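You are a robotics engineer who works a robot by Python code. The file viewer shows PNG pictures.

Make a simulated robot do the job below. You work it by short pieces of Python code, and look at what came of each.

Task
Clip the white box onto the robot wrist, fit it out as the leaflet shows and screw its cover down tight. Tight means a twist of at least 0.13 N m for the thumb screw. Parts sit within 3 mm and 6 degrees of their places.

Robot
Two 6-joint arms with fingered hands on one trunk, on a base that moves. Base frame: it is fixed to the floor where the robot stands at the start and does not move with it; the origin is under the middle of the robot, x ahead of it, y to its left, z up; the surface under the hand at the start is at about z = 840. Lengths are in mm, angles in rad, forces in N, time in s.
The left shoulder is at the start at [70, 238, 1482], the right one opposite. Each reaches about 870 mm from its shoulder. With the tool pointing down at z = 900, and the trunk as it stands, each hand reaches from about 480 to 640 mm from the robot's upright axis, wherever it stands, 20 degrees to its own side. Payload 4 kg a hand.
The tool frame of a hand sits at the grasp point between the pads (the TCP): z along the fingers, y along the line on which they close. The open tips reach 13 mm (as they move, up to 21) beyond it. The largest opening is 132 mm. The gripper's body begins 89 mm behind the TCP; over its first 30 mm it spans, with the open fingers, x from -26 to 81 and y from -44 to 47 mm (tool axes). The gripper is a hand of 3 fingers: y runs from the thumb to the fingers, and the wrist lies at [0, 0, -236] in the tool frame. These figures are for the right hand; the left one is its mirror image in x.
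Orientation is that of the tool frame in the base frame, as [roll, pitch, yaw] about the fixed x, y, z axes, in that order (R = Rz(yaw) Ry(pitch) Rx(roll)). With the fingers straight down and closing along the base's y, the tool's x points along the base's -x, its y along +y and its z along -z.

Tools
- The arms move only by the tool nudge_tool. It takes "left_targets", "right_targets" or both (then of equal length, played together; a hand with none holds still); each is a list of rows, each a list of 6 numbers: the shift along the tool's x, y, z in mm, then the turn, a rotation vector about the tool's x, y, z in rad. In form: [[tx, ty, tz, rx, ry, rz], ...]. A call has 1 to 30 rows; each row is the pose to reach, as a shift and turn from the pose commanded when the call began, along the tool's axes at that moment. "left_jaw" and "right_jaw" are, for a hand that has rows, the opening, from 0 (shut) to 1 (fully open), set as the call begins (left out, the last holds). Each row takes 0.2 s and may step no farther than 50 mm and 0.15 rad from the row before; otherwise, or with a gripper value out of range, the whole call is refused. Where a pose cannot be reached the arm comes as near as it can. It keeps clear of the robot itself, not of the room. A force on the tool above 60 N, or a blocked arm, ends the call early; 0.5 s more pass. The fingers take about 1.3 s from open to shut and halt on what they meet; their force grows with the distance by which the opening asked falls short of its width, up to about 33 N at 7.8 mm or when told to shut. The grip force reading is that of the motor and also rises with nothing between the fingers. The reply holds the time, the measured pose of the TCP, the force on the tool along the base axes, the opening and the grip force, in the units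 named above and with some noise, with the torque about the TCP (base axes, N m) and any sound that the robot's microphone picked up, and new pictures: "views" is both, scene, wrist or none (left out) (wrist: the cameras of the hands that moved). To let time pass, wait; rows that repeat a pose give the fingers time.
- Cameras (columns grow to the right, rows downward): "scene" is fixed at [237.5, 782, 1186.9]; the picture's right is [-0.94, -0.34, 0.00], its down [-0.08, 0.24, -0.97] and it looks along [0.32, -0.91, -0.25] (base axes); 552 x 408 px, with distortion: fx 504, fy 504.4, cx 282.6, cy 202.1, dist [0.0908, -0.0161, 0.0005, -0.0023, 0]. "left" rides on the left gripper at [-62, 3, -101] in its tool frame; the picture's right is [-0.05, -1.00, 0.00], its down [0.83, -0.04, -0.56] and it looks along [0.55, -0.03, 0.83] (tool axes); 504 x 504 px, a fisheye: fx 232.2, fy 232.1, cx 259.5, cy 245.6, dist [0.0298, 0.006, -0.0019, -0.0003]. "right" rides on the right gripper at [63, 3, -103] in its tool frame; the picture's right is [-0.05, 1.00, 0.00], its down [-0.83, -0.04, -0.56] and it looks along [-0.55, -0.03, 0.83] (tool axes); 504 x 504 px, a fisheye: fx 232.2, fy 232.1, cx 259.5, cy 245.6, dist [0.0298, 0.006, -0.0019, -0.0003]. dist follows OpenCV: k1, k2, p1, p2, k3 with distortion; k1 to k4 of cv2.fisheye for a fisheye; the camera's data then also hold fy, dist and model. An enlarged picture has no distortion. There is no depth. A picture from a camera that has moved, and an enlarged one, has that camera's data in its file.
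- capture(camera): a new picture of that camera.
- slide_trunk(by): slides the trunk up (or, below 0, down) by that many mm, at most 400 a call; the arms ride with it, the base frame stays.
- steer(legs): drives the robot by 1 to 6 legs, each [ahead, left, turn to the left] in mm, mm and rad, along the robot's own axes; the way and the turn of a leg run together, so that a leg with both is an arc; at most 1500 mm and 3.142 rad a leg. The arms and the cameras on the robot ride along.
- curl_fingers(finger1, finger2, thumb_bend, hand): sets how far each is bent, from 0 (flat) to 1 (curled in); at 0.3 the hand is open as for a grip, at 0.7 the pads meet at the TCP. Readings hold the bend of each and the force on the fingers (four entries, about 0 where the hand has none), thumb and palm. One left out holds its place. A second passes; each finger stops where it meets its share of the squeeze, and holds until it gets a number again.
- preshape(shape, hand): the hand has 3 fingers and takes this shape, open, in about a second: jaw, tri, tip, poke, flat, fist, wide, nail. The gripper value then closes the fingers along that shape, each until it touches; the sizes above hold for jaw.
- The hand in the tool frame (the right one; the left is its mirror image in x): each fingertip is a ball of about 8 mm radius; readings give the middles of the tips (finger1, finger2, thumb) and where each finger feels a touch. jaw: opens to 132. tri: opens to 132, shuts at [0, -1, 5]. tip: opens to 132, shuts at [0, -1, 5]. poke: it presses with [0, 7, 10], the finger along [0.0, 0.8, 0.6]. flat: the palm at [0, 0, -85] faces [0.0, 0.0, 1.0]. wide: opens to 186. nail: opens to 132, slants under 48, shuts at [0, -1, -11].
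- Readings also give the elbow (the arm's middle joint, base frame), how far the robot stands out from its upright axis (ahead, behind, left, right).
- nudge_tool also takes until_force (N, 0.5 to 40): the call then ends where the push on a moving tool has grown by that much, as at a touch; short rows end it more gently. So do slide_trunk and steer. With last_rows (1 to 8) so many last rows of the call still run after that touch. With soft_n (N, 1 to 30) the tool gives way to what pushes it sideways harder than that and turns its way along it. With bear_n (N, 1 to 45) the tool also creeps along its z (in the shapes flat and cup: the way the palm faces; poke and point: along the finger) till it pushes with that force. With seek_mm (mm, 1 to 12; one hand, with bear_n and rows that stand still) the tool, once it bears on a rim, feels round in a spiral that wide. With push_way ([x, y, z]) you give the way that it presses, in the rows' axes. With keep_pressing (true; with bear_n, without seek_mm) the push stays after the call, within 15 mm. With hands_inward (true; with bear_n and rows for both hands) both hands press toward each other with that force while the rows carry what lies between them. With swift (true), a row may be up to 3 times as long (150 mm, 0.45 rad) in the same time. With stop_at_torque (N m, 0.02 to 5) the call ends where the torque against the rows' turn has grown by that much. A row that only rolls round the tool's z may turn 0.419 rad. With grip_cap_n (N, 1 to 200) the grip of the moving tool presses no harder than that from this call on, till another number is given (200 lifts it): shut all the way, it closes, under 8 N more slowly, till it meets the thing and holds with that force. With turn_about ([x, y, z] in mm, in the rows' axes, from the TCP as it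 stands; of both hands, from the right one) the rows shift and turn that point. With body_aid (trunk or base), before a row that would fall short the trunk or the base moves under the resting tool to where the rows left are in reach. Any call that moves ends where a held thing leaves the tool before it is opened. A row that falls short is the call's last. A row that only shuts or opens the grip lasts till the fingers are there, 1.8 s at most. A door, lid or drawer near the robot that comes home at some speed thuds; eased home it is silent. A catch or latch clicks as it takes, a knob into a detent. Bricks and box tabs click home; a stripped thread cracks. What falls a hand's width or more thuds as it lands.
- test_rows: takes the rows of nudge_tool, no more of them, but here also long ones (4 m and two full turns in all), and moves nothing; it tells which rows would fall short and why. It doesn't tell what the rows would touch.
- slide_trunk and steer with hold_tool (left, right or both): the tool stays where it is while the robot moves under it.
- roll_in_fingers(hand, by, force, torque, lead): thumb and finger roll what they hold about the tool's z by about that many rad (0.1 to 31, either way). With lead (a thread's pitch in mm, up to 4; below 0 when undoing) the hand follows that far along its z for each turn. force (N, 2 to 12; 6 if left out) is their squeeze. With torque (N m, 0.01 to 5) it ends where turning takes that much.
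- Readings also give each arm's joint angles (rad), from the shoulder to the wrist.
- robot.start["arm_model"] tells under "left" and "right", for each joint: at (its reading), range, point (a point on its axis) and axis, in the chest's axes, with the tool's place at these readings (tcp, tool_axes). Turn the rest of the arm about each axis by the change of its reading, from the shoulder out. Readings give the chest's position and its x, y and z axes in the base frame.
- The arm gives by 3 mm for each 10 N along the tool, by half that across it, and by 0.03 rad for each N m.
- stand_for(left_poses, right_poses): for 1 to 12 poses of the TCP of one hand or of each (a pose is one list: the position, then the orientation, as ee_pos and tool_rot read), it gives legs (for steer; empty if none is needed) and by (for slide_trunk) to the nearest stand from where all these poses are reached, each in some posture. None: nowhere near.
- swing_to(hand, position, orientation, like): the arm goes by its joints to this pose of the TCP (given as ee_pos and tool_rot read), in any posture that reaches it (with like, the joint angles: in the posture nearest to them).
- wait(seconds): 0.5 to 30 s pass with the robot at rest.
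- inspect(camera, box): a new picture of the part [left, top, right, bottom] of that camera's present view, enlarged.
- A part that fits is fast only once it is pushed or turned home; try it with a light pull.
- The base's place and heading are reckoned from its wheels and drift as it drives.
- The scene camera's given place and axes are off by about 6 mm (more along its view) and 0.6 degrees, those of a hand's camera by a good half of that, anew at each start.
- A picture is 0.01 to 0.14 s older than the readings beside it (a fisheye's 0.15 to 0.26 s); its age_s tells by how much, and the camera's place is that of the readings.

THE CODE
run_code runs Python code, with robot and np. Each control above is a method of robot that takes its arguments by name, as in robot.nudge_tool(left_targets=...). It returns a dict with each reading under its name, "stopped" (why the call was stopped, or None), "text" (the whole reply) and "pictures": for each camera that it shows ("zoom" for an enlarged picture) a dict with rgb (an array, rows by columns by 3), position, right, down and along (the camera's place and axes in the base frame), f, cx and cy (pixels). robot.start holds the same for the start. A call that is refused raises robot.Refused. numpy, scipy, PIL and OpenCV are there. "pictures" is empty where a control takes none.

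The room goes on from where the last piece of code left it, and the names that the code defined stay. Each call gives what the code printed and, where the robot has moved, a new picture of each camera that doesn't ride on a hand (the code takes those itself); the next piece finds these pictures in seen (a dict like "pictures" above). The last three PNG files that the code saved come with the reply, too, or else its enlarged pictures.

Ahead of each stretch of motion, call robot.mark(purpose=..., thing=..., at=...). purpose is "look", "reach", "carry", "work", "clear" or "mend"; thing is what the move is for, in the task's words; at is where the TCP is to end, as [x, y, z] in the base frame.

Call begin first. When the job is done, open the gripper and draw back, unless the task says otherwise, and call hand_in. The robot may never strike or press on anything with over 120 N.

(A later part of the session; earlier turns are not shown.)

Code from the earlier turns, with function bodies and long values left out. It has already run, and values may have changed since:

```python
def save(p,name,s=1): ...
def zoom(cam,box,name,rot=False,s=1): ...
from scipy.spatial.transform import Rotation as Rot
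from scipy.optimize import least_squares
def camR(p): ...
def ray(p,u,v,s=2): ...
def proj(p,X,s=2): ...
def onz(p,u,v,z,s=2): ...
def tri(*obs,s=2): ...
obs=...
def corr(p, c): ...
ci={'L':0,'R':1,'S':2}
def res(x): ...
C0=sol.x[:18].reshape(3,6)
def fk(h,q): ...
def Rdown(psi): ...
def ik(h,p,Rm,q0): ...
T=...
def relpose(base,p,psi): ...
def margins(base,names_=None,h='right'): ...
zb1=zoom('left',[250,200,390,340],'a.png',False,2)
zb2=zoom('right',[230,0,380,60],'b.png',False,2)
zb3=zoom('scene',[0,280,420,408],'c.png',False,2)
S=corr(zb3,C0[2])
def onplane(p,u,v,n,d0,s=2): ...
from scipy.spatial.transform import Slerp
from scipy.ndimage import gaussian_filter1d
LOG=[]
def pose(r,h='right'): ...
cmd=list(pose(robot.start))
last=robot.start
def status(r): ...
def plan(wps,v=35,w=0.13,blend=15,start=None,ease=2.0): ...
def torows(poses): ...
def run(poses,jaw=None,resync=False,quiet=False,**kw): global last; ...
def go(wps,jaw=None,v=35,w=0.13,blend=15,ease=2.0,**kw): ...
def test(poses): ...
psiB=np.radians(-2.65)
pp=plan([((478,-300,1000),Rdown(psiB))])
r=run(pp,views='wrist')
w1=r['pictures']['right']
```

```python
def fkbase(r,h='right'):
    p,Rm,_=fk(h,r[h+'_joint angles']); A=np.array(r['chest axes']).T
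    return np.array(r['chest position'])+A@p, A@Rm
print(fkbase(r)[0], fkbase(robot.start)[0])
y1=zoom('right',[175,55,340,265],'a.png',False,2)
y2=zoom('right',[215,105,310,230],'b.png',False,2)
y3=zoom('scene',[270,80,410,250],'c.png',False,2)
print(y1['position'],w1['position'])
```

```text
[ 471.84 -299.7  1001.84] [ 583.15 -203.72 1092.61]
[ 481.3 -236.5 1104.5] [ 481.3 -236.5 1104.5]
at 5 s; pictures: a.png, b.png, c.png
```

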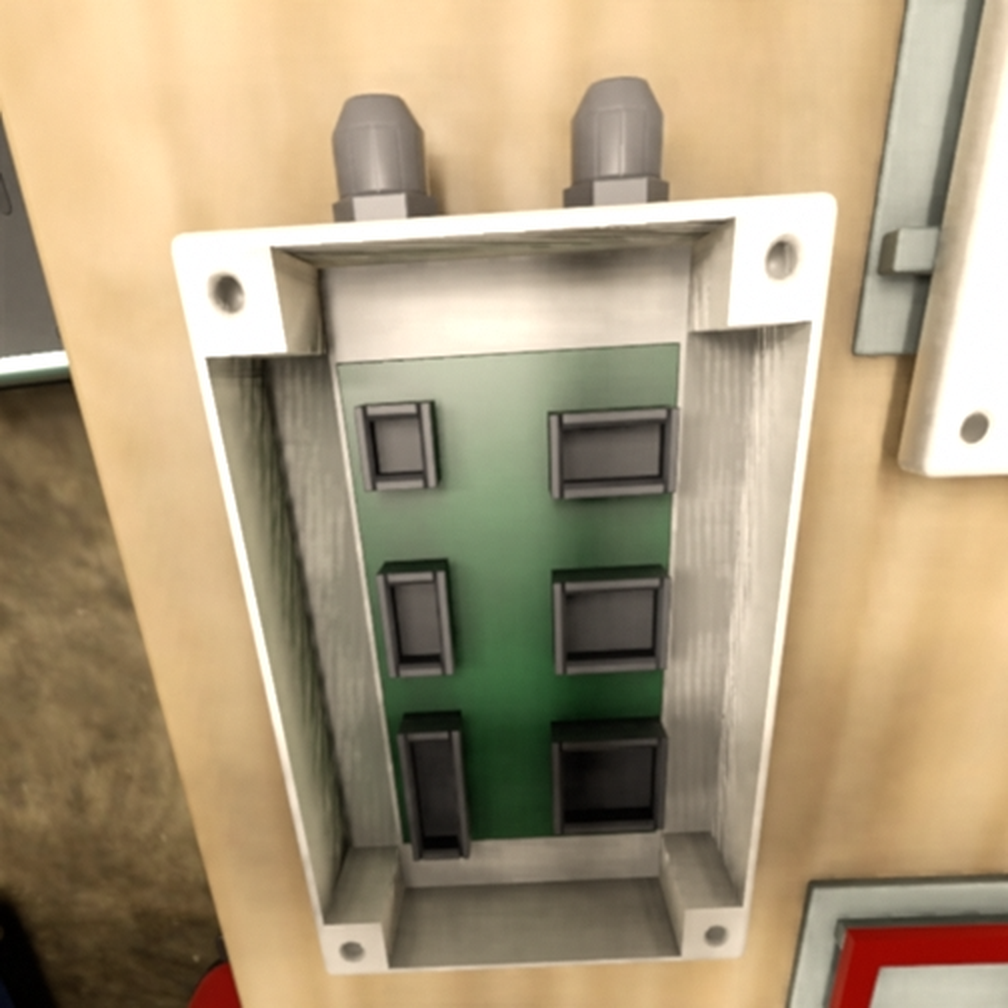

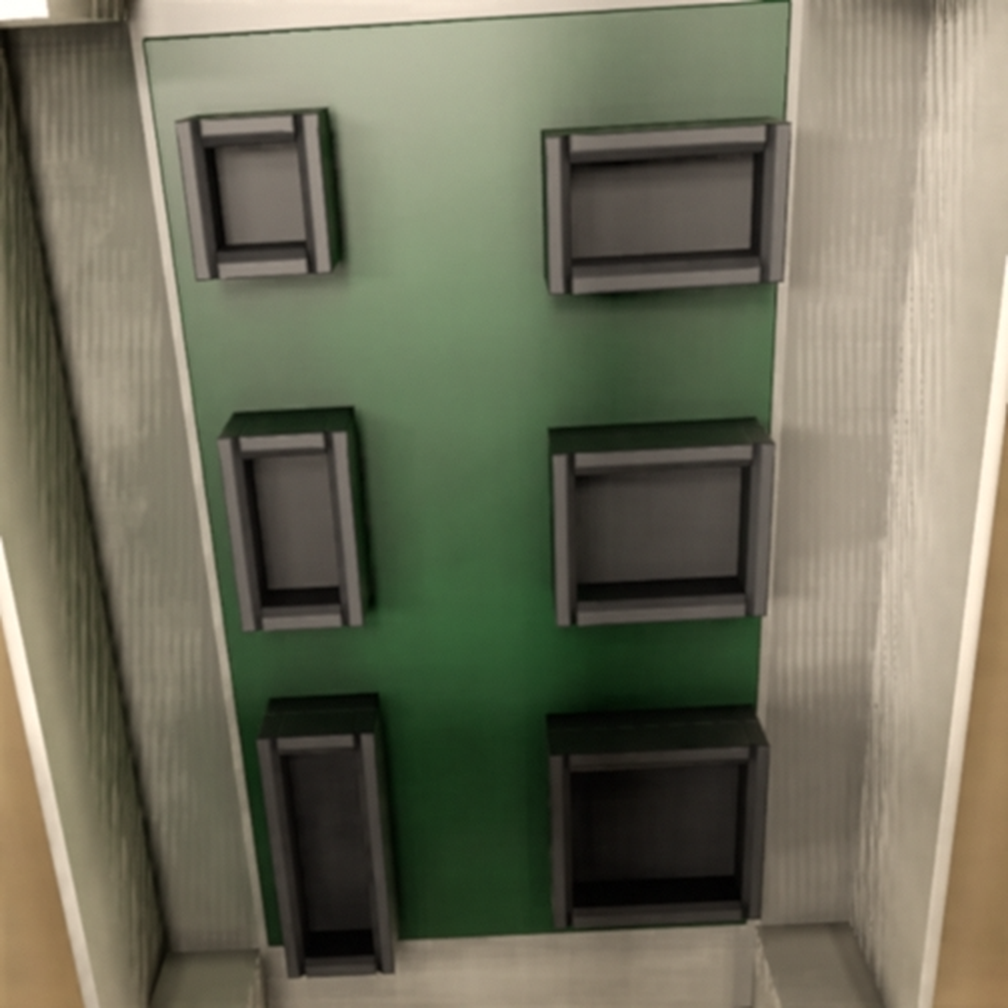

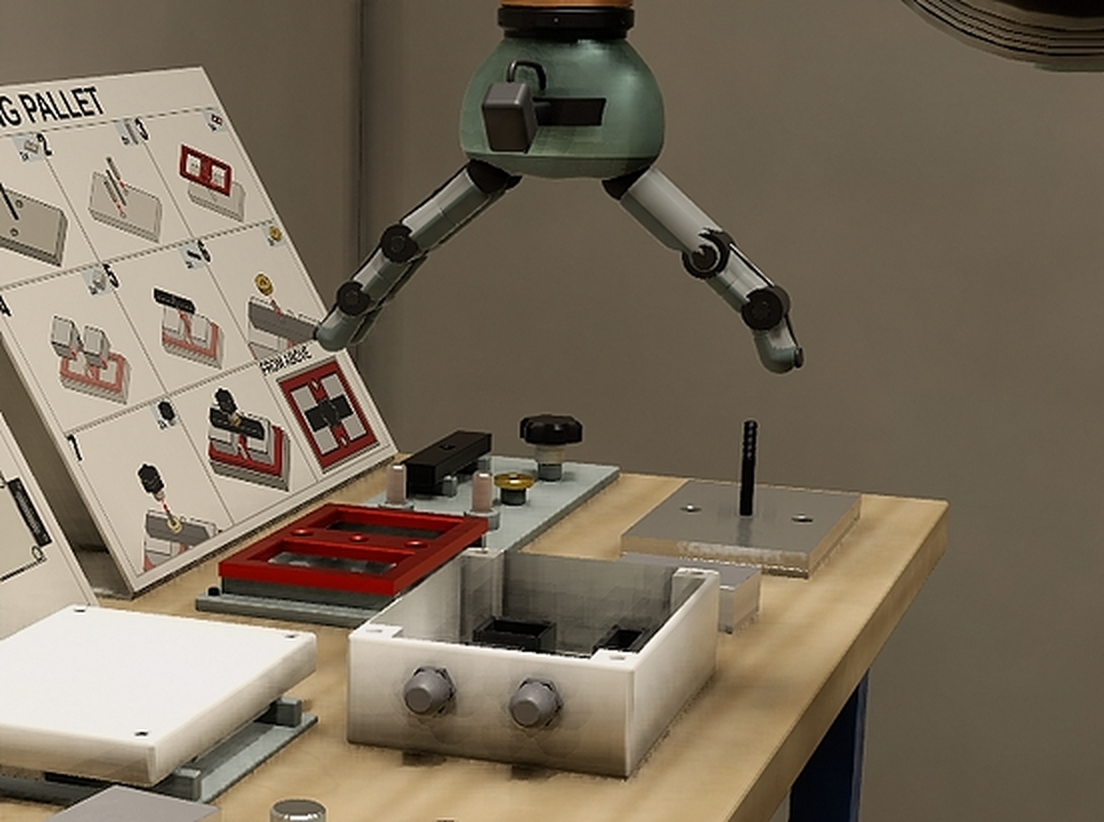

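```python
obs['bNL'].append(('R',y1,227,292)); obs['bFL'].append(('R',y1,782,257)); obs['bFR'].append(('R',y1,716,935)); obs['bNR'].append(('R',y1,351,950))
obs['cNR'].append(('R',y1,975,427)); obs['cFR'].append(('R',w1,896,282))
groups=[['pNL','pFL','pFR','pNR'],['tFL','tNL','tFR','tNR'],['sc1','sc2','sc3','sc4'],['bNL','bFL','bFR','bNR'],['cNL','cFL','cFR','cNR'],['k1','k2','k3']]
def BA(obs,groups,vs=(0.5,0.001),show=True):
    names=[n for n in obs if len(obs[n])>1]; X0=np.array([tri(*[(p,u,v) for _,p,u,v in obs[n]])[0] for n in names])
    key=lambda p:tuple(np.round(p['position'],1))
    views=sorted({key(p) for n in names for k,p,u,v in obs[n] if k=='R'}); nv=len(views); vi={v:i for i,v in enumerate(views)}
    def cam(x,k,p):
        c=x[:18].reshape(3,6)[ci[k]]
        if k=='R': c=c+x[18:18+6*nv].reshape(-1,6)[vi[key(p)]]
        return corr(p,c)
    def res(x):
        C=x[:18].reshape(3,6); V=x[18:18+6*nv].reshape(-1,6); X=dict(zip(names,x[18+6*nv:].reshape(-1,3))); r=[]; cache={}
        for n in names:
            for k,p,u,v in obs[n]:
                if id(p) not in cache: cache[id(p)]=cam(x,k,p)
                r+=list((proj(cache[id(p)],X[n])[0]-[u,v])/1.2)
        for i,(a,b) in enumerate([(3,.005),(3,.005),(6,.01)]): r+=list(C[i,:3]/a)+list(C[i,3:]/b)
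        r+=list((V[:,:3]/vs[0]).ravel())+list((V[:,3:]/vs[1]).ravel())
        for g in groups:
            zz=np.array([X[n][2] for n in g if n in X]); r+=list((zz-zz.mean())/0.2)
        return np.array(r)
    sol=least_squares(res,np.r_[np.zeros(18+6*nv),X0.ravel()],loss='soft_l1',x_scale='jac',max_nfev=25); x=sol.x
    C=x[:18].reshape(3,6); XX=dict(zip(names,x[18+6*nv:].reshape(-1,3)))
    print('cost',sol.cost); print(C*[1,1,1,1000,1000,1000]); print(views); print(x[18:18+6*nv].reshape(-1,6)*[1,1,1,1000,1000,1000])
    if show:
        for n in names: print(n,XX[n],[ (proj(cam(x,k,p),XX[n])[0]-[u,v]).round(1).tolist() for k,p,u,v in obs[n]])
    return C,XX
C1,XX=BA(obs,groups)
def rect(XX,ns):
    NL,FL,FR,NR=[XX[n] for n in ns]; c=(NL+FL+FR+NR)/4; a=(FL+FR-NL-NR)/2; b=(NL+FL-NR-FR)/2
    la,lb=np.linalg.norm(a),np.linalg.norm(b)
    ang=(np.arctan2(a[1],a[0])*la**2+np.arctan2(-b[0],b[1])*lb**2)/(la**2+lb**2)
    print(ns[0][0],'centre',c,'size',round(la,2),round(lb,2),'yaw',np.degrees(ang).round(2)); return c,ang
for g in (groups[0],groups[3],groups[4]): rect(XX,g)
```

```text
cost 68.81943422318325
[[ -2.4    2.49 -11.82  -0.76   9.27   0.82]
 [  0.67   0.71  -0.42  -2.65   3.98   0.37]
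 [  3.25   1.21   4.35  -3.08   7.23  -2.16]]
[(np.float64(481.3), np.float64(-236.5), np.float64(1104.5)), (np.float64(521.5), np.float64(-200.2), np.float64(1193.8))]
[[ 0.14 -0.85 -0.73  0.83  0.58 -0.47]
 [ 0.32  2.28  0.18 -3.13  1.65 -0.04]]
pNL [593.82 259.02 935.29] [[-0.4, 1.0], [-0.7, -1.8], [-0.3, -0.2]]
pFL [727.25 252.72 935.42] [[-3.1, -0.4], [1.2, 0.4]]
pFR [716.84  68.09 935.45] [[1.2, 4.1], [-2.8, 1.5]]
pNR [582.62  74.5  935.08] [[5.6, 3.8], [-0.2, -0.7], [7.4, 0.7]]
tFL [541.76 288.4  847.59] [[-0.2, 0.2], [-0.2, -0.6]]
tNL [427.73 294.78 847.62] [[0.1, 0.6], [-0.3, -0.1]]
tFR [521.98 -38.32 847.74] [[-0.9, -0.8], [-1.5, -0.4]]
tNR [407.35 -31.34 847.72] [[0.6, 0.6], [0.0, 0.6]]
sc1 [496.38  77.95 894.8 ] [[0.7, -0.1], [-0.1, 1.3], [0.2, -0.1]]
sc2 [492.4   12.54 894.74] [[1.2, 0.7], [-0.1, 1.1], [0.6, 0.3]]
sc3 [441.48  81.2  894.75] [[-0.1, -0.0], [0.1, 0.1]]
sc4 [437.61  16.42 894.7 ] [[1.2, 3.6], [-0.0, 0.5], [0.8, 0.7]]
g3 [448.16 155.61 887.34] [[-0.9, 0.5], [-0.3, -0.5], [-0.4, -0.1]]
g7 [454.81 257.18 886.84] [[0.1, -0.4], [0.1, -0.0]]
bNL [ 426.39 -218.98  892.91] [[0.5, 0.4], [-2.8, -0.6], [-1.2, 0.3]]
bFL [ 536.52 -223.94  892.98] [[-0.1, 0.2], [0.3, -0.2], [-0.1, 0.1], [-1.6, 0.7], [0.3, -0.0]]
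bFR [ 529.5  -384.57  892.95] [[0.5, 1.0], [0.0, -2.0], [-3.7, 1.4], [0.4, 0.5]]
bNR [ 419.2  -378.94  892.94] [[0.2, -0.1], [3.3, -1.8], [0.9, -0.7]]
cNL [596.95 -98.43 876.49] [[0.8, -0.4], [-1.0, 1.0], [-0.1, -0.8]]
cFL [ 706.86 -104.95  876.44] [[2.8, -1.8], [0.5, 1.7], [0.5, -2.0]]
cNR [ 587.64 -258.46  876.49] [[-1.6, -1.3], [2.2, -0.2], [-0.9, 0.9], [-0.1, -0.5]]
cFR [ 697.77 -265.03  876.47] [[0.1, 0.6], [-0.4, 0.2], [0.3, -0.5]]
k1 [609.45   9.2  866.15] [[-1.9, -1.9], [1.1, -0.3], [-1.5, 0.1]]
k2 [561.82  18.76 865.96] [[0.0, -2.0], [0.7, -1.5], [1.5, -0.4]]
k3 [546.24 -53.56 866.04] [[0.7, 0.3], [-0.4, 0.5], [0.5, -0.3]]
p centre [655.13 163.58 935.31] size 133.98 184.89 yaw -3.13
b centre [ 477.9  -301.61  892.95] size 110.34 160.46 yaw -2.61
c centre [ 647.31 -181.72  876.47] size 110.21 160.31 yaw -3.33
at 5 s; pictures: none, as the robot has not moved
```

```python
MOUNT=np.array([63,3,-103.])
def tcpcam(p,Rm): return np.array(p['position'])-Rm@MOUNT
tc=tcpcam(w1,pose(last)[1]); print(tc)
tgt=cmd[0]+np.array([477.5,-302,879])-tc
r=go([(tgt,Rdown(np.radians(-2.7)))],jaw=0.86,v=30,views='wrist'); print(r['right_fingertips'])
w2=r['pictures']['right']; save(w2,'a.png',2); print(tcpcam(w2,pose(r)[1]),fkbase(r)[0])
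y4=zoom('scene',[280,160,400,250],'c.png',False,2)
```

```text
[ 475.6  -299.52 1001.62]
t=6.9 stop=None pos=[ 477.8 -301.8  876.8] psi=-2.51 tilt=[ 0.5  -2.02] meas-cmd=[-2.1   0.68 -0.58] [-2.02 -0.5   3.33] F=[0.6, -0.7, 0.6] M=[-0.02, -0.02, 0.01] w=160.9 gf=0.0 ff=[0.0, 0.0, 0.0, 0.0, 0.0, 0.1]
   > right joints allow a turn about the tool's z of: [2.967, -2.967]
[[11.4, 87.2, -3.7], [-12.6, 87.4, -3.9], [-0.2, -89.2, -4.8]]
[ 478.3  -302.22  877.82] [ 474.45 -301.27  878.81]
at 7 s; pictures: scene, a.png, c.png
```

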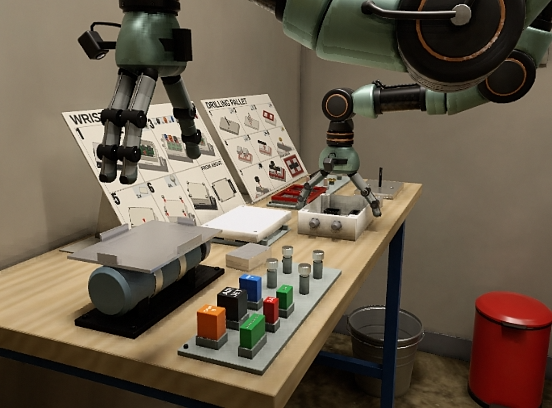

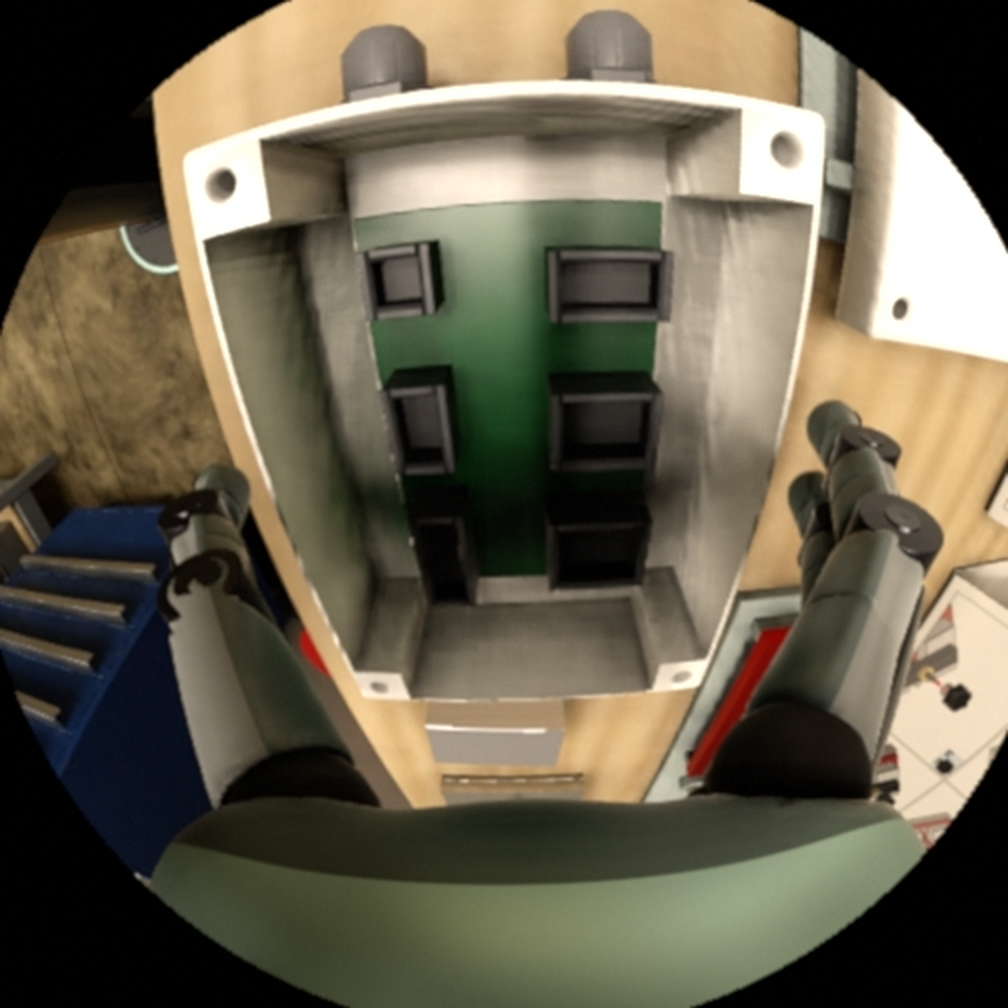

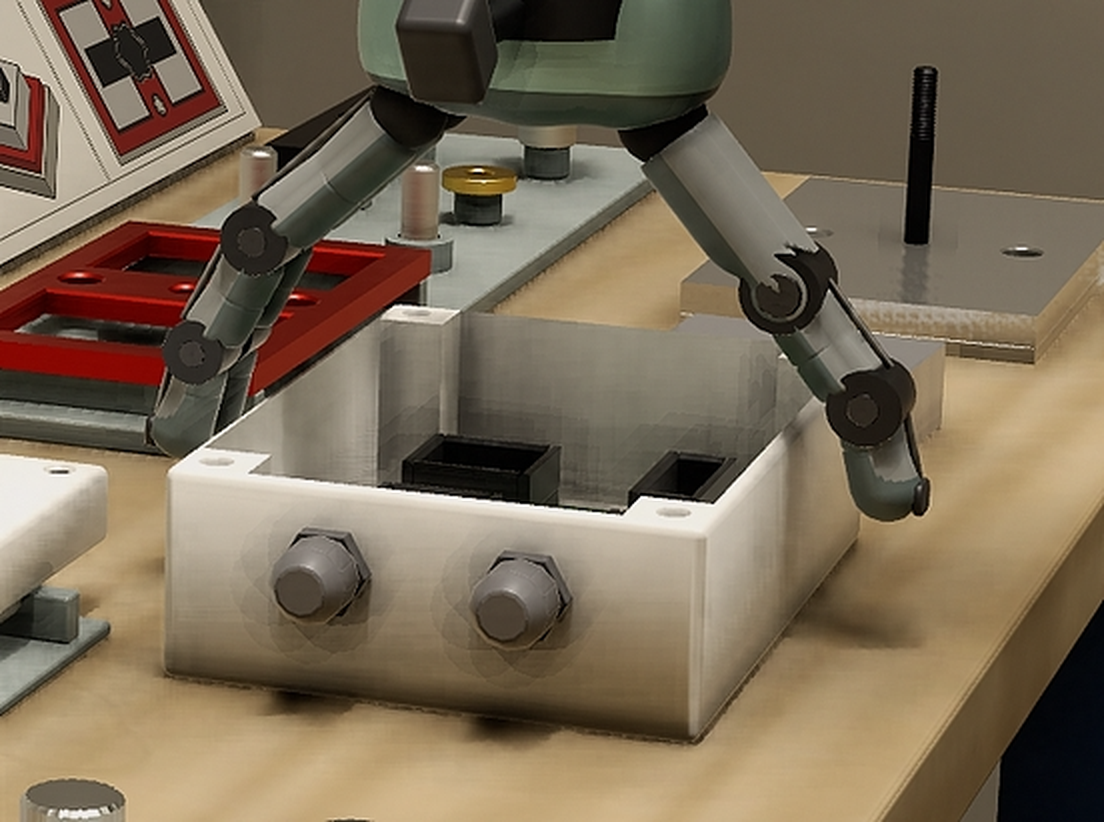

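```python
y5=zoom('right',[170,105,345,250],'a.png',False,2)
y6=zoom('right',[165,225,365,365],'b.png',False,2)
y7=zoom('right',[80,40,420,140],'c.png',False,2)
```

```text
at 7 s; pictures: a.png, b.png, c.png
```

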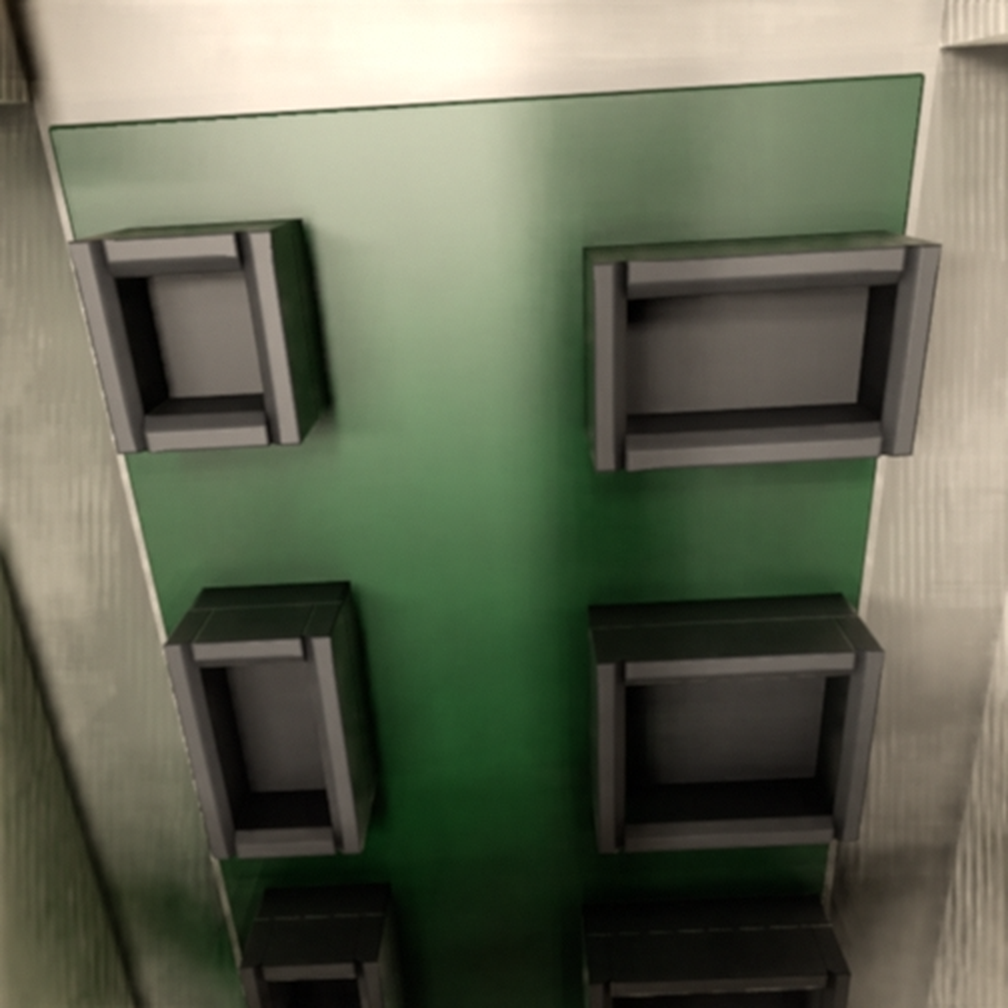

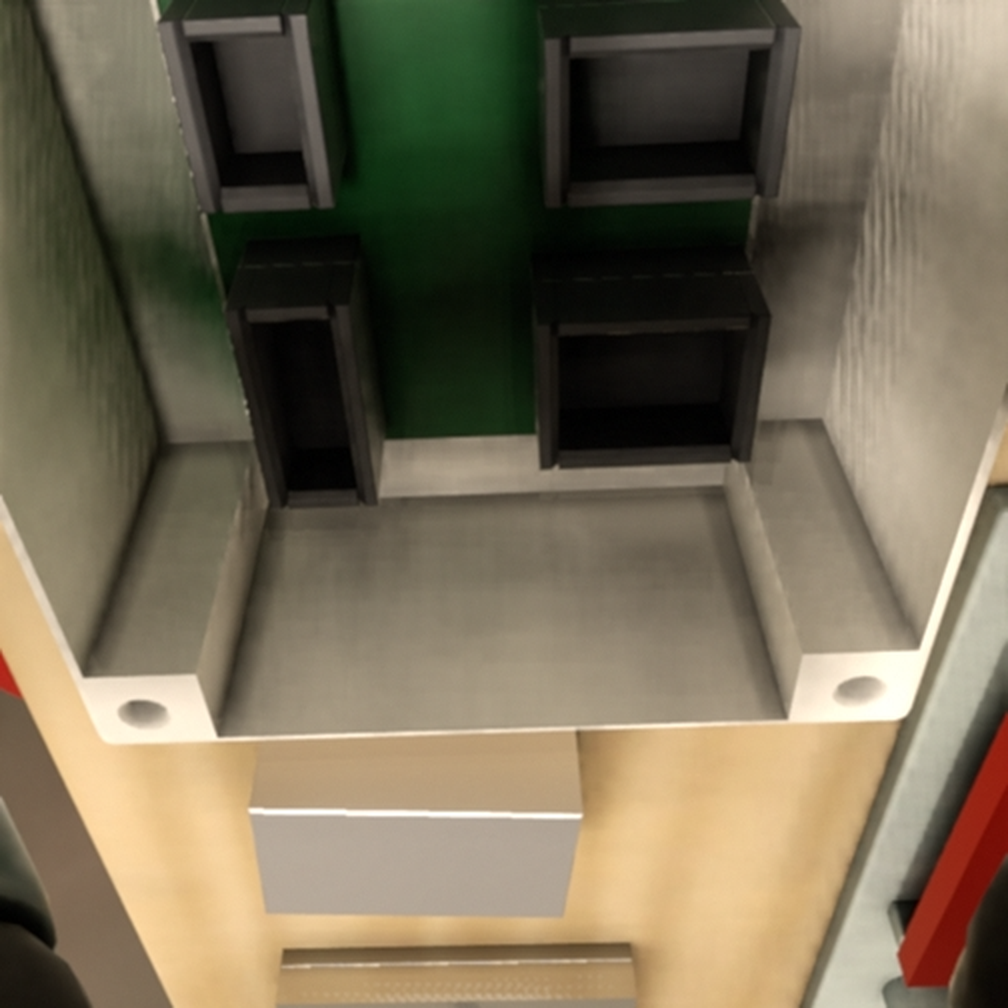

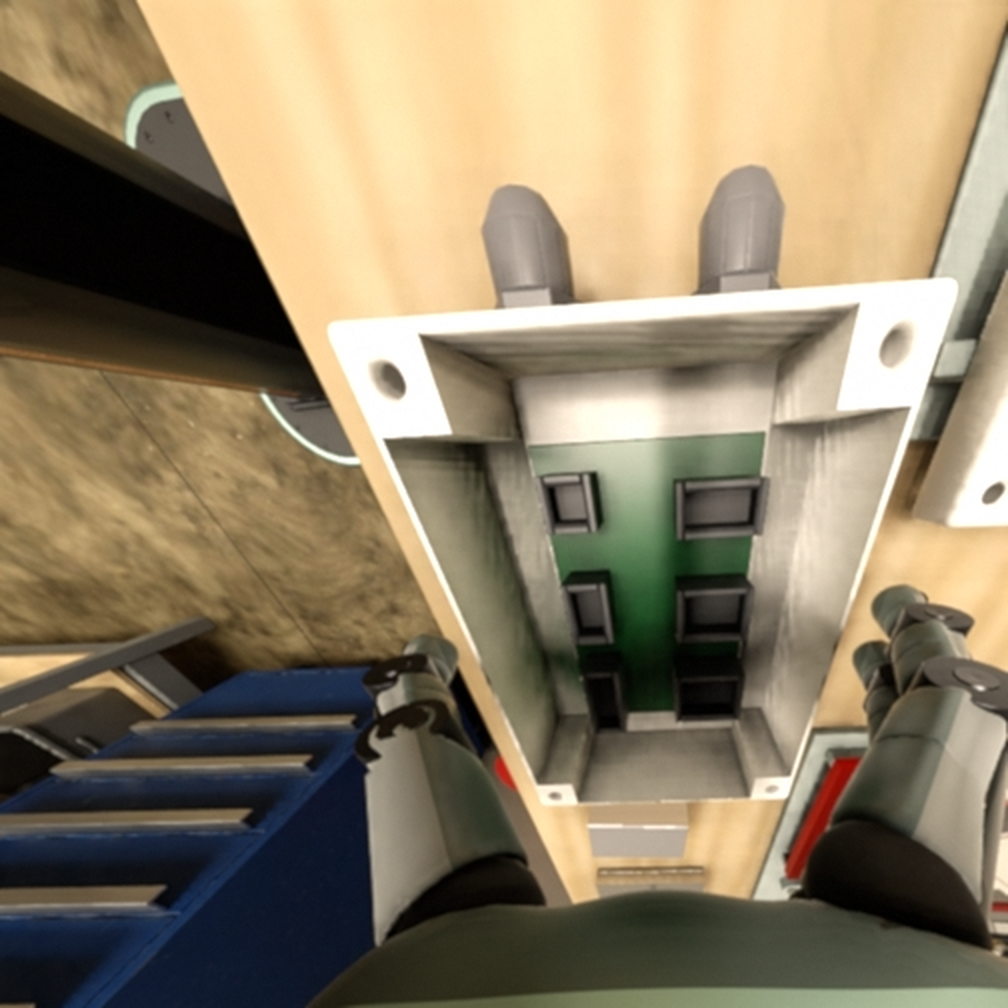

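```python
obs['bNL'].append(('R',y7,388,379)); obs['bFL'].append(('R',y7,897,344)); obs['bFR'].append(('R',y6,860,690)); obs['bNR'].append(('R',y6,143,713)); obs['cNR'].append(('R',y7,994,492))
far={'red':[(178,120),(318,113),(332,271),(197,279)],'blue':[(544,131),(791,122),(783,281),(551,293)],'g3':[(220,438),(346,431),(363,626),(245,630)],'orange':[(552,455),(774,443),(767,614),(558,625)],'g7':[(259,739),(376,733),(394,973),(289,977)],'black':[(550,757),(768,744),(760,917),(556,927)]}
near={'red':(y5,[(70,241),(272,232),(299,442),(120,452)]),'blue':(y5,[(594,265),(941,244),(912,454),(596,470)]),'g3':(y5,[(166,645),(329,636),(362,851),(213,858)]),'orange':(y5,[(596,664),(885,651),(857,839),(600,852)]),'g7':(y6,[(226,310),(349,304),(377,503),(270,506)]),'black':(y6,[(538,323),(771,315),(750,461),(540,468)])}
for n in far:
    for i in range(4): obs[f's_{n}{i}']=[('R',y2,*far[n][i]),('R',near[n][0],*near[n][1][i])]
groups2=groups+[[f's_{n}{i}' for n in ('red','g3','g7') for i in range(4)],[f's_{n}{i}' for n in ('blue','orange','black') for i in range(4)]]
obs['pNR']=obs['pNR'][1:]
C1,XX=BA(obs,groups2)
for g in (groups[0],groups[4]): rect(XX,g)
cb,ab=rect(XX,groups[3]); Rb=Rot.from_euler('z',ab).as_matrix()
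SOCK={}
for n in far:
    Q=np.array([Rb.T@(XX[f's_{n}{i}']-cb) for i in range(4)]); SOCK[n]=Q.mean(0); print(n,Q.mean(0),'size',(Q[1,0]+Q[2,0]-Q[0,0]-Q[3,0])/2,(Q[0,1]+Q[1,1]-Q[2,1]-Q[3,1])/2)
```

```text
cost 171.26009040039855
[[-1.86  2.14 -8.6  -1.65 11.37  1.44]
 [-0.3  -0.03 -0.63 -0.72  1.96 -0.59]
 [ 3.79  1.52  6.87 -3.78  8.01 -1.66]]
[(np.float64(481.3), np.float64(-236.5), np.float64(1104.5)), (np.float64(484.0), np.float64(-239.2), np.float64(980.7)), (np.float64(521.5), np.float64(-200.2), np.float64(1193.8))]
[[ 0.32 -0.08  0.42 -0.31  1.66 -3.27]
 [-0.76 -0.12 -1.24  0.59 -0.8   0.24]
 [ 1.12  2.12  0.51 -3.44  3.37  0.96]]
pNL [592.61 257.99 935.09] [[0.3, 0.5], [-0.8, -3.4], [0.2, -0.3]]
pFL [724.15 253.21 935.61] [[-6.2, -0.1], [1.1, 0.3]]
pFR [714.77  69.43 935.4 ] [[1.4, 2.2], [-5.7, 1.2]]
pNR [582.33  71.28 935.15] [[0.6, -6.7], [1.0, 3.3]]
tFL [540.72 287.25 847.14] [[-0.6, -0.5], [0.2, -0.5]]
tNL [427.18 293.5  847.11] [[-0.2, 0.5], [-0.3, -0.4]]
tFR [520.83 -38.24 847.25] [[-0.8, -0.7], [-0.9, -0.3]]
tNR [406.25 -31.36 847.23] [[1.3, 0.4], [0.2, 1.2]]
sc1 [495.28  77.79 894.19] [[0.7, 0.4], [-0.4, 1.6], [0.1, 0.0]]
sc2 [491.28  12.45 894.11] [[1.5, 1.2], [-0.3, 1.1], [0.7, 0.4]]
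sc3 [440.39  81.13 894.18] [[0.2, 0.3], [0.0, 0.3]]
sc4 [436.54  16.4  894.09] [[1.0, 4.5], [0.2, 0.5], [0.8, 1.2]]
g3 [447.16 155.32 886.96] [[-1.5, 1.5], [-0.2, -0.5], [-0.5, 0.3]]
g7 [454.11 256.11 886.27] [[0.1, -0.3], [-0.0, -0.0]]
bNL [ 425.01 -219.29  891.78] [[0.2, 0.5], [-1.8, -0.3], [-0.1, -0.0], [-1.0, 0.8]]
bFL [ 535.37 -224.15  891.91] [[-0.1, 0.3], [0.0, -0.1], [-0.1, 0.3], [-1.5, 0.6], [1.6, 0.6], [-1.1, -0.5]]
bFR [ 528.43 -384.89  891.82] [[0.9, 1.2], [-0.4, -2.3], [-4.1, 1.2], [0.2, 0.9], [-0.1, 0.0]]
bNR [ 417.83 -379.84  891.92] [[-0.6, 0.2], [4.3, -2.7], [0.3, 0.2], [0.3, -1.4]]
cNL [595.69 -98.58 875.54] [[1.3, -0.7], [-1.5, 1.5], [-0.1, -1.4]]
cFL [ 705.16 -105.22  875.5 ] [[3.9, -2.0], [0.5, 2.1], [0.5, -3.7]]
cNR [ 586.34 -258.56  875.49] [[-1.7, -1.3], [1.9, -0.2], [-0.4, 0.2], [0.4, 0.2], [0.2, -0.2]]
cFR [ 696.38 -265.15  875.52] [[-0.7, 0.5], [-0.2, -0.5], [0.7, 0.5]]
k1 [608.03   9.05 865.48] [[-1.0, -2.2], [0.8, 0.1], [-1.2, -0.3]]
k2 [560.49  18.67 865.25] [[0.2, -2.0], [0.5, -0.9], [1.8, -0.7]]
k3 [544.97 -53.63 865.32] [[1.1, 0.4], [-0.6, 0.7], [0.6, -0.5]]
s_red0 [ 442.19 -241.47  864.34] [[-0.6, 0.1], [0.4, 0.2]]
s_red1 [ 460.41 -242.49  864.31] [[2.6, 0.8], [-0.9, -0.2]]
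s_red2 [ 459.29 -260.35  864.34] [[0.0, 1.1], [0.0, -0.5]]
s_red3 [ 441.32 -259.6   864.3 ] [[0.8, 0.7], [-0.5, -0.3]]
s_blue0 [ 488.36 -246.62  870.47] [[0.2, -0.8], [-6.7, -9.3]]
s_blue1 [ 519.02 -248.73  869.28] [[-0.5, 0.8], [-0.0, -0.4]]
s_blue2 [ 518.23 -266.17  869.28] [[-0.5, -1.4], [-0.1, 0.5]]
s_blue3 [ 488.11 -264.78  869.19] [[0.7, -1.5], [-0.5, 0.7]]
s_g30 [ 440.59 -279.61  864.36] [[-0.2, 1.4], [0.2, -0.8]]
s_g31 [ 458.45 -280.32  864.34] [[0.6, 1.2], [-0.4, -0.7]]
s_g32 [ 457.27 -307.67  864.35] [[1.1, 1.4], [-0.7, -0.9]]
s_g33 [ 439.18 -306.74  864.42] [[-1.6, 2.5], [1.1, -2.1]]
s_orange0 [ 486.96 -284.48  869.2 ] [[1.1, -4.0], [-0.7, 0.7]]
s_orange1 [ 517.33 -285.97  869.23] [[0.2, -2.2], [-0.4, 1.0]]
s_orange2 [ 516.25 -309.29  869.12] [[-1.9, -3.0], [0.9, 2.8]]
s_orange3 [ 486.15 -308.15  868.82] [[0.3, -3.3], [-0.3, 1.2]]
s_g70 [ 438.58 -323.62  864.39] [[-0.4, 1.6], [0.5, -1.8]]
s_g71 [ 456.77 -324.32  864.39] [[-0.9, 1.5], [1.0, -1.6]]
s_g72 [ 454.48 -366.56  864.36] [[-0.3, 0.8], [0.3, -0.9]]
s_g73 [ 436.44 -365.61  864.37] [[-1.2, 0.6], [1.3, -0.7]]
s_black0 [ 483.66 -328.68  868.93] [[0.9, -0.2], [-0.6, 8.4]]
s_black1 [ 517.01 -329.9   867.07] [[-0.7, -3.3], [-1.9, -2.5]]
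s_black2 [ 515.47 -358.48  870.03] [[-0.7, -0.4], [1.5, 7.7]]
s_black3 [ 482.44 -358.23  868.07] [[-0.4, -0.5], [0.6, 4.6]]
p centre [653.47 162.98 935.31] size 132.04 185.5 yaw -2.5
c centre [ 645.89 -181.88  875.51] size 109.96 160.22 yaw -3.31
b centre [ 476.66 -302.04  891.86] size 110.59 160.8 yaw -2.53
red [-28.09  49.87 -27.53] size 18.118719286805774 18.018228204561265
blue [ 24.73  46.61 -22.3 ] size 30.433778186041486 17.804952845387113
g3 [-28.14   7.22 -27.49] size 17.99160819316934 27.271598266556612
orange [ 24.76   6.17 -22.76] size 30.260307303063282 23.51472830718761
g7 [-28.16 -44.27 -27.48] size 18.128129941417857 42.16953505674981
black [ 24.81 -40.73 -23.33] size 33.18985059996053 29.094119613634042
at 7 s; pictures: none, as the robot has not moved
```

```python
tgt=cmd[0]+np.array([-1.2,0,2.5])
r=run([(tgt,cmd[1])]*4,jaw=0.55,views='wrist'); print(r['right_fingertips'],r['right_bend'])
w3=r['pictures']['right']; save(w3,'a.png',2); print(tcpcam(w3,pose(r)[1]),fkbase(r)[0])
y8=zoom('scene',[280,160,400,250],'c.png',False,2)
```

```text
t=8.2 stop=None pos=[ 477.2 -303.2  881. ] psi=-2.51 tilt=[ 0.5  -2.02] meas-cmd=[-1.5  -0.72  1.12] [-2.02 -0.5   3.33] F=[-1.0, 0.4, 1.1] M=[0.04, 0.01, 0.03] w=126.1 gf=33.1 ff=[16.5, 16.4, 0.0, 0.0, 34.3, 0.0]
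   > right joints allow a turn about the tool's z of: [2.967, -2.967]
[[11.7, 70.4, 6.3], [-12.1, 70.6, 6.3], [0.3, -72.6, 4.1]] [0.33, 0.33, 0.32]
[ 476.6  -303.22  880.92] [ 473.65 -302.65  882.21]
at 8 s; pictures: scene, a.png, c.png
```

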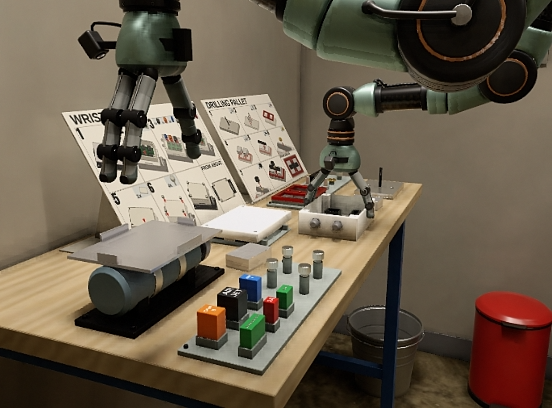

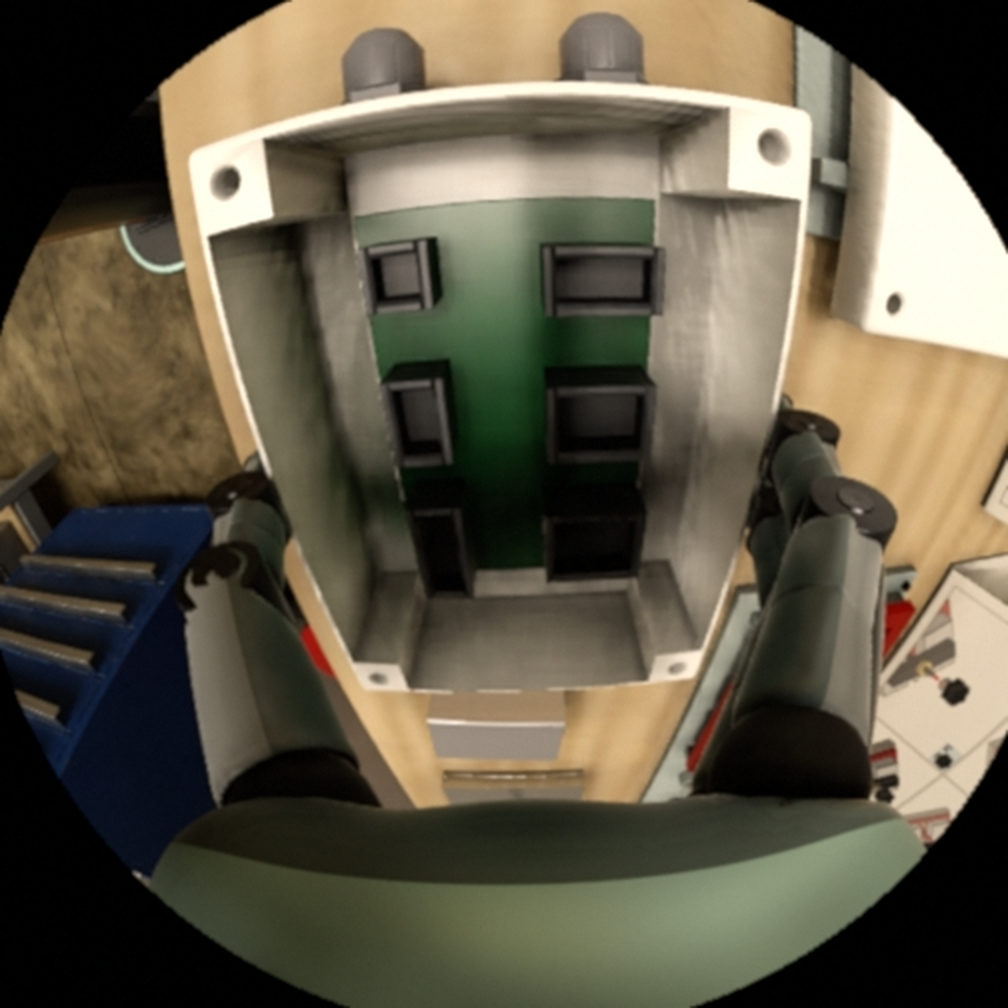

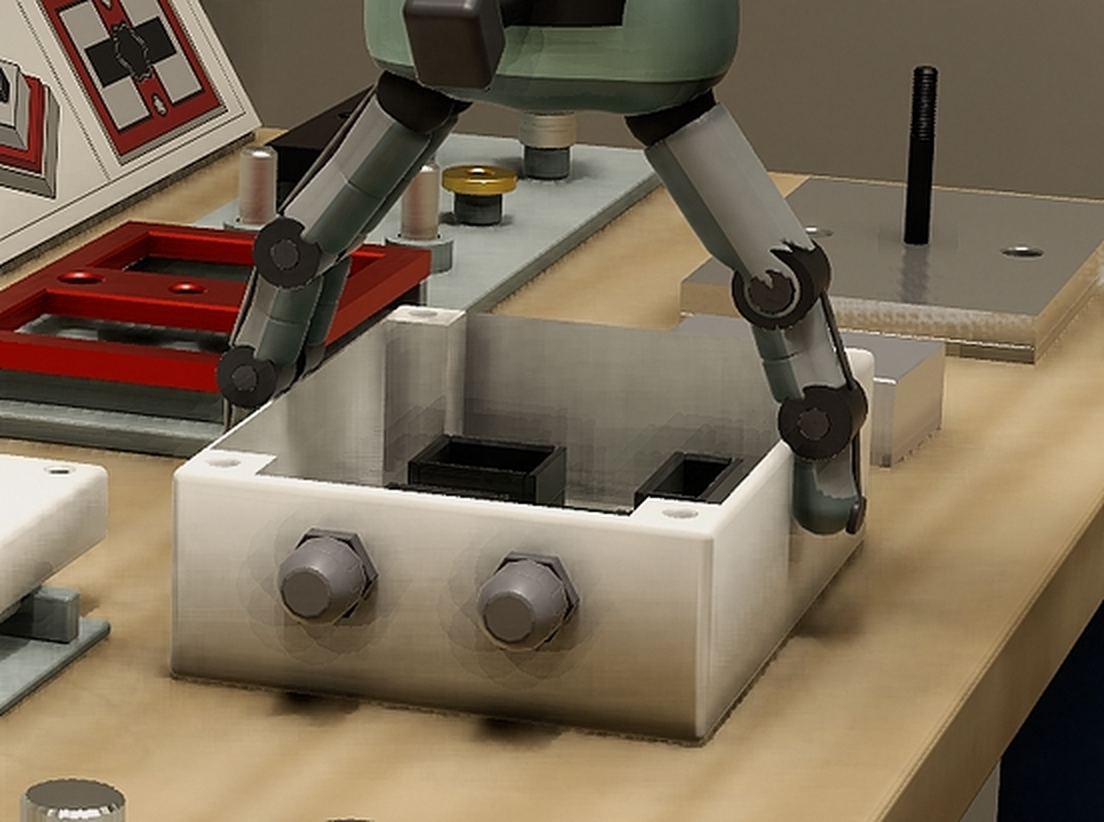

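```python
STAND=(65,245,0.48,0)
T['hover']=(615,-55,1012)
for f in (0,.25,.5,.75,1): print(f,margins(tuple(f*np.array(STAND)),['hover']))
Rp=Rdown(np.radians(-3.4))
pp=plan([(cmd[0]+[0,0,60],None),((520,-220,990),None),((615,-55,1012),Rp)],v=32,blend=25,ease=3)
test(pp)
robot.mark(purpose='carry',thing='white box',at=[654,163,976])
r=run(pp,views='wrist'); print(r['right_fingertips'],r['right_joint angles'])
w4=r['pictures']['right']; save(w4,'a.png',2); print(tcpcam(w4,pose(r)[1]),fkbase(r)[0])
```

```text
0 {'hover': np.float64(0.08)}
0.25 {'hover': np.float64(0.26)}
0.5 {'hover': np.float64(0.18)}
0.75 {'hover': np.float64(0.27)}
1 {'hover': np.float64(0.69)}
right hand would fall short: row 11, 12, 13, 14, 15 (row 11: the arm would meet the robot's body; short by 10.0 mm and 0.0 rad; no clear posture reaches the last pose from here; it does with the base 0.0 mm ahead and 100.0 to the left; with body_aid the robot looks for a place from which the rows are in reach)
right fingertips at the last pose, as now bent (base frame): [[683.0, -48.0, 1006.0], [682.0, -71.0, 1006.0], [540.0, -51.0, 1008.0]]
t=11.0 stop=None pos=[ 573.  -123.7 1001.7] psi=-3.08 tilt=[ 5.53 -1.3 ] meas-cmd=[-42.  -68.7 -10.3] [-1.31 -5.53  5.55] F=[-0.5, -0.1, -2.9] M=[-0.02, 0.05, -0.01] w=123.1 gf=32.5 ff=[18.2, 18.5, 0.0, 0.0, 37.5, 0.0]
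   > right hand out of reach, approached as far as the arm can: row 11 (row 11: the arm would meet the robot's body; short by 6.0 mm and 0.0 rad)
   > right joints allow a turn about the tool's z of: [2.793, -3.142]
[[12.1, 69.6, 4.8], [-12.1, 68.7, 4.7], [0.3, -72.6, 4.1]] [0.532, -0.243, 0.0, 1.157, -0.211, -1.691, 0.15]
[ 572.99 -123.48 1002.55] [ 569.82 -124.21 1003.38]
at 11 s; pictures: scene, a.png
```

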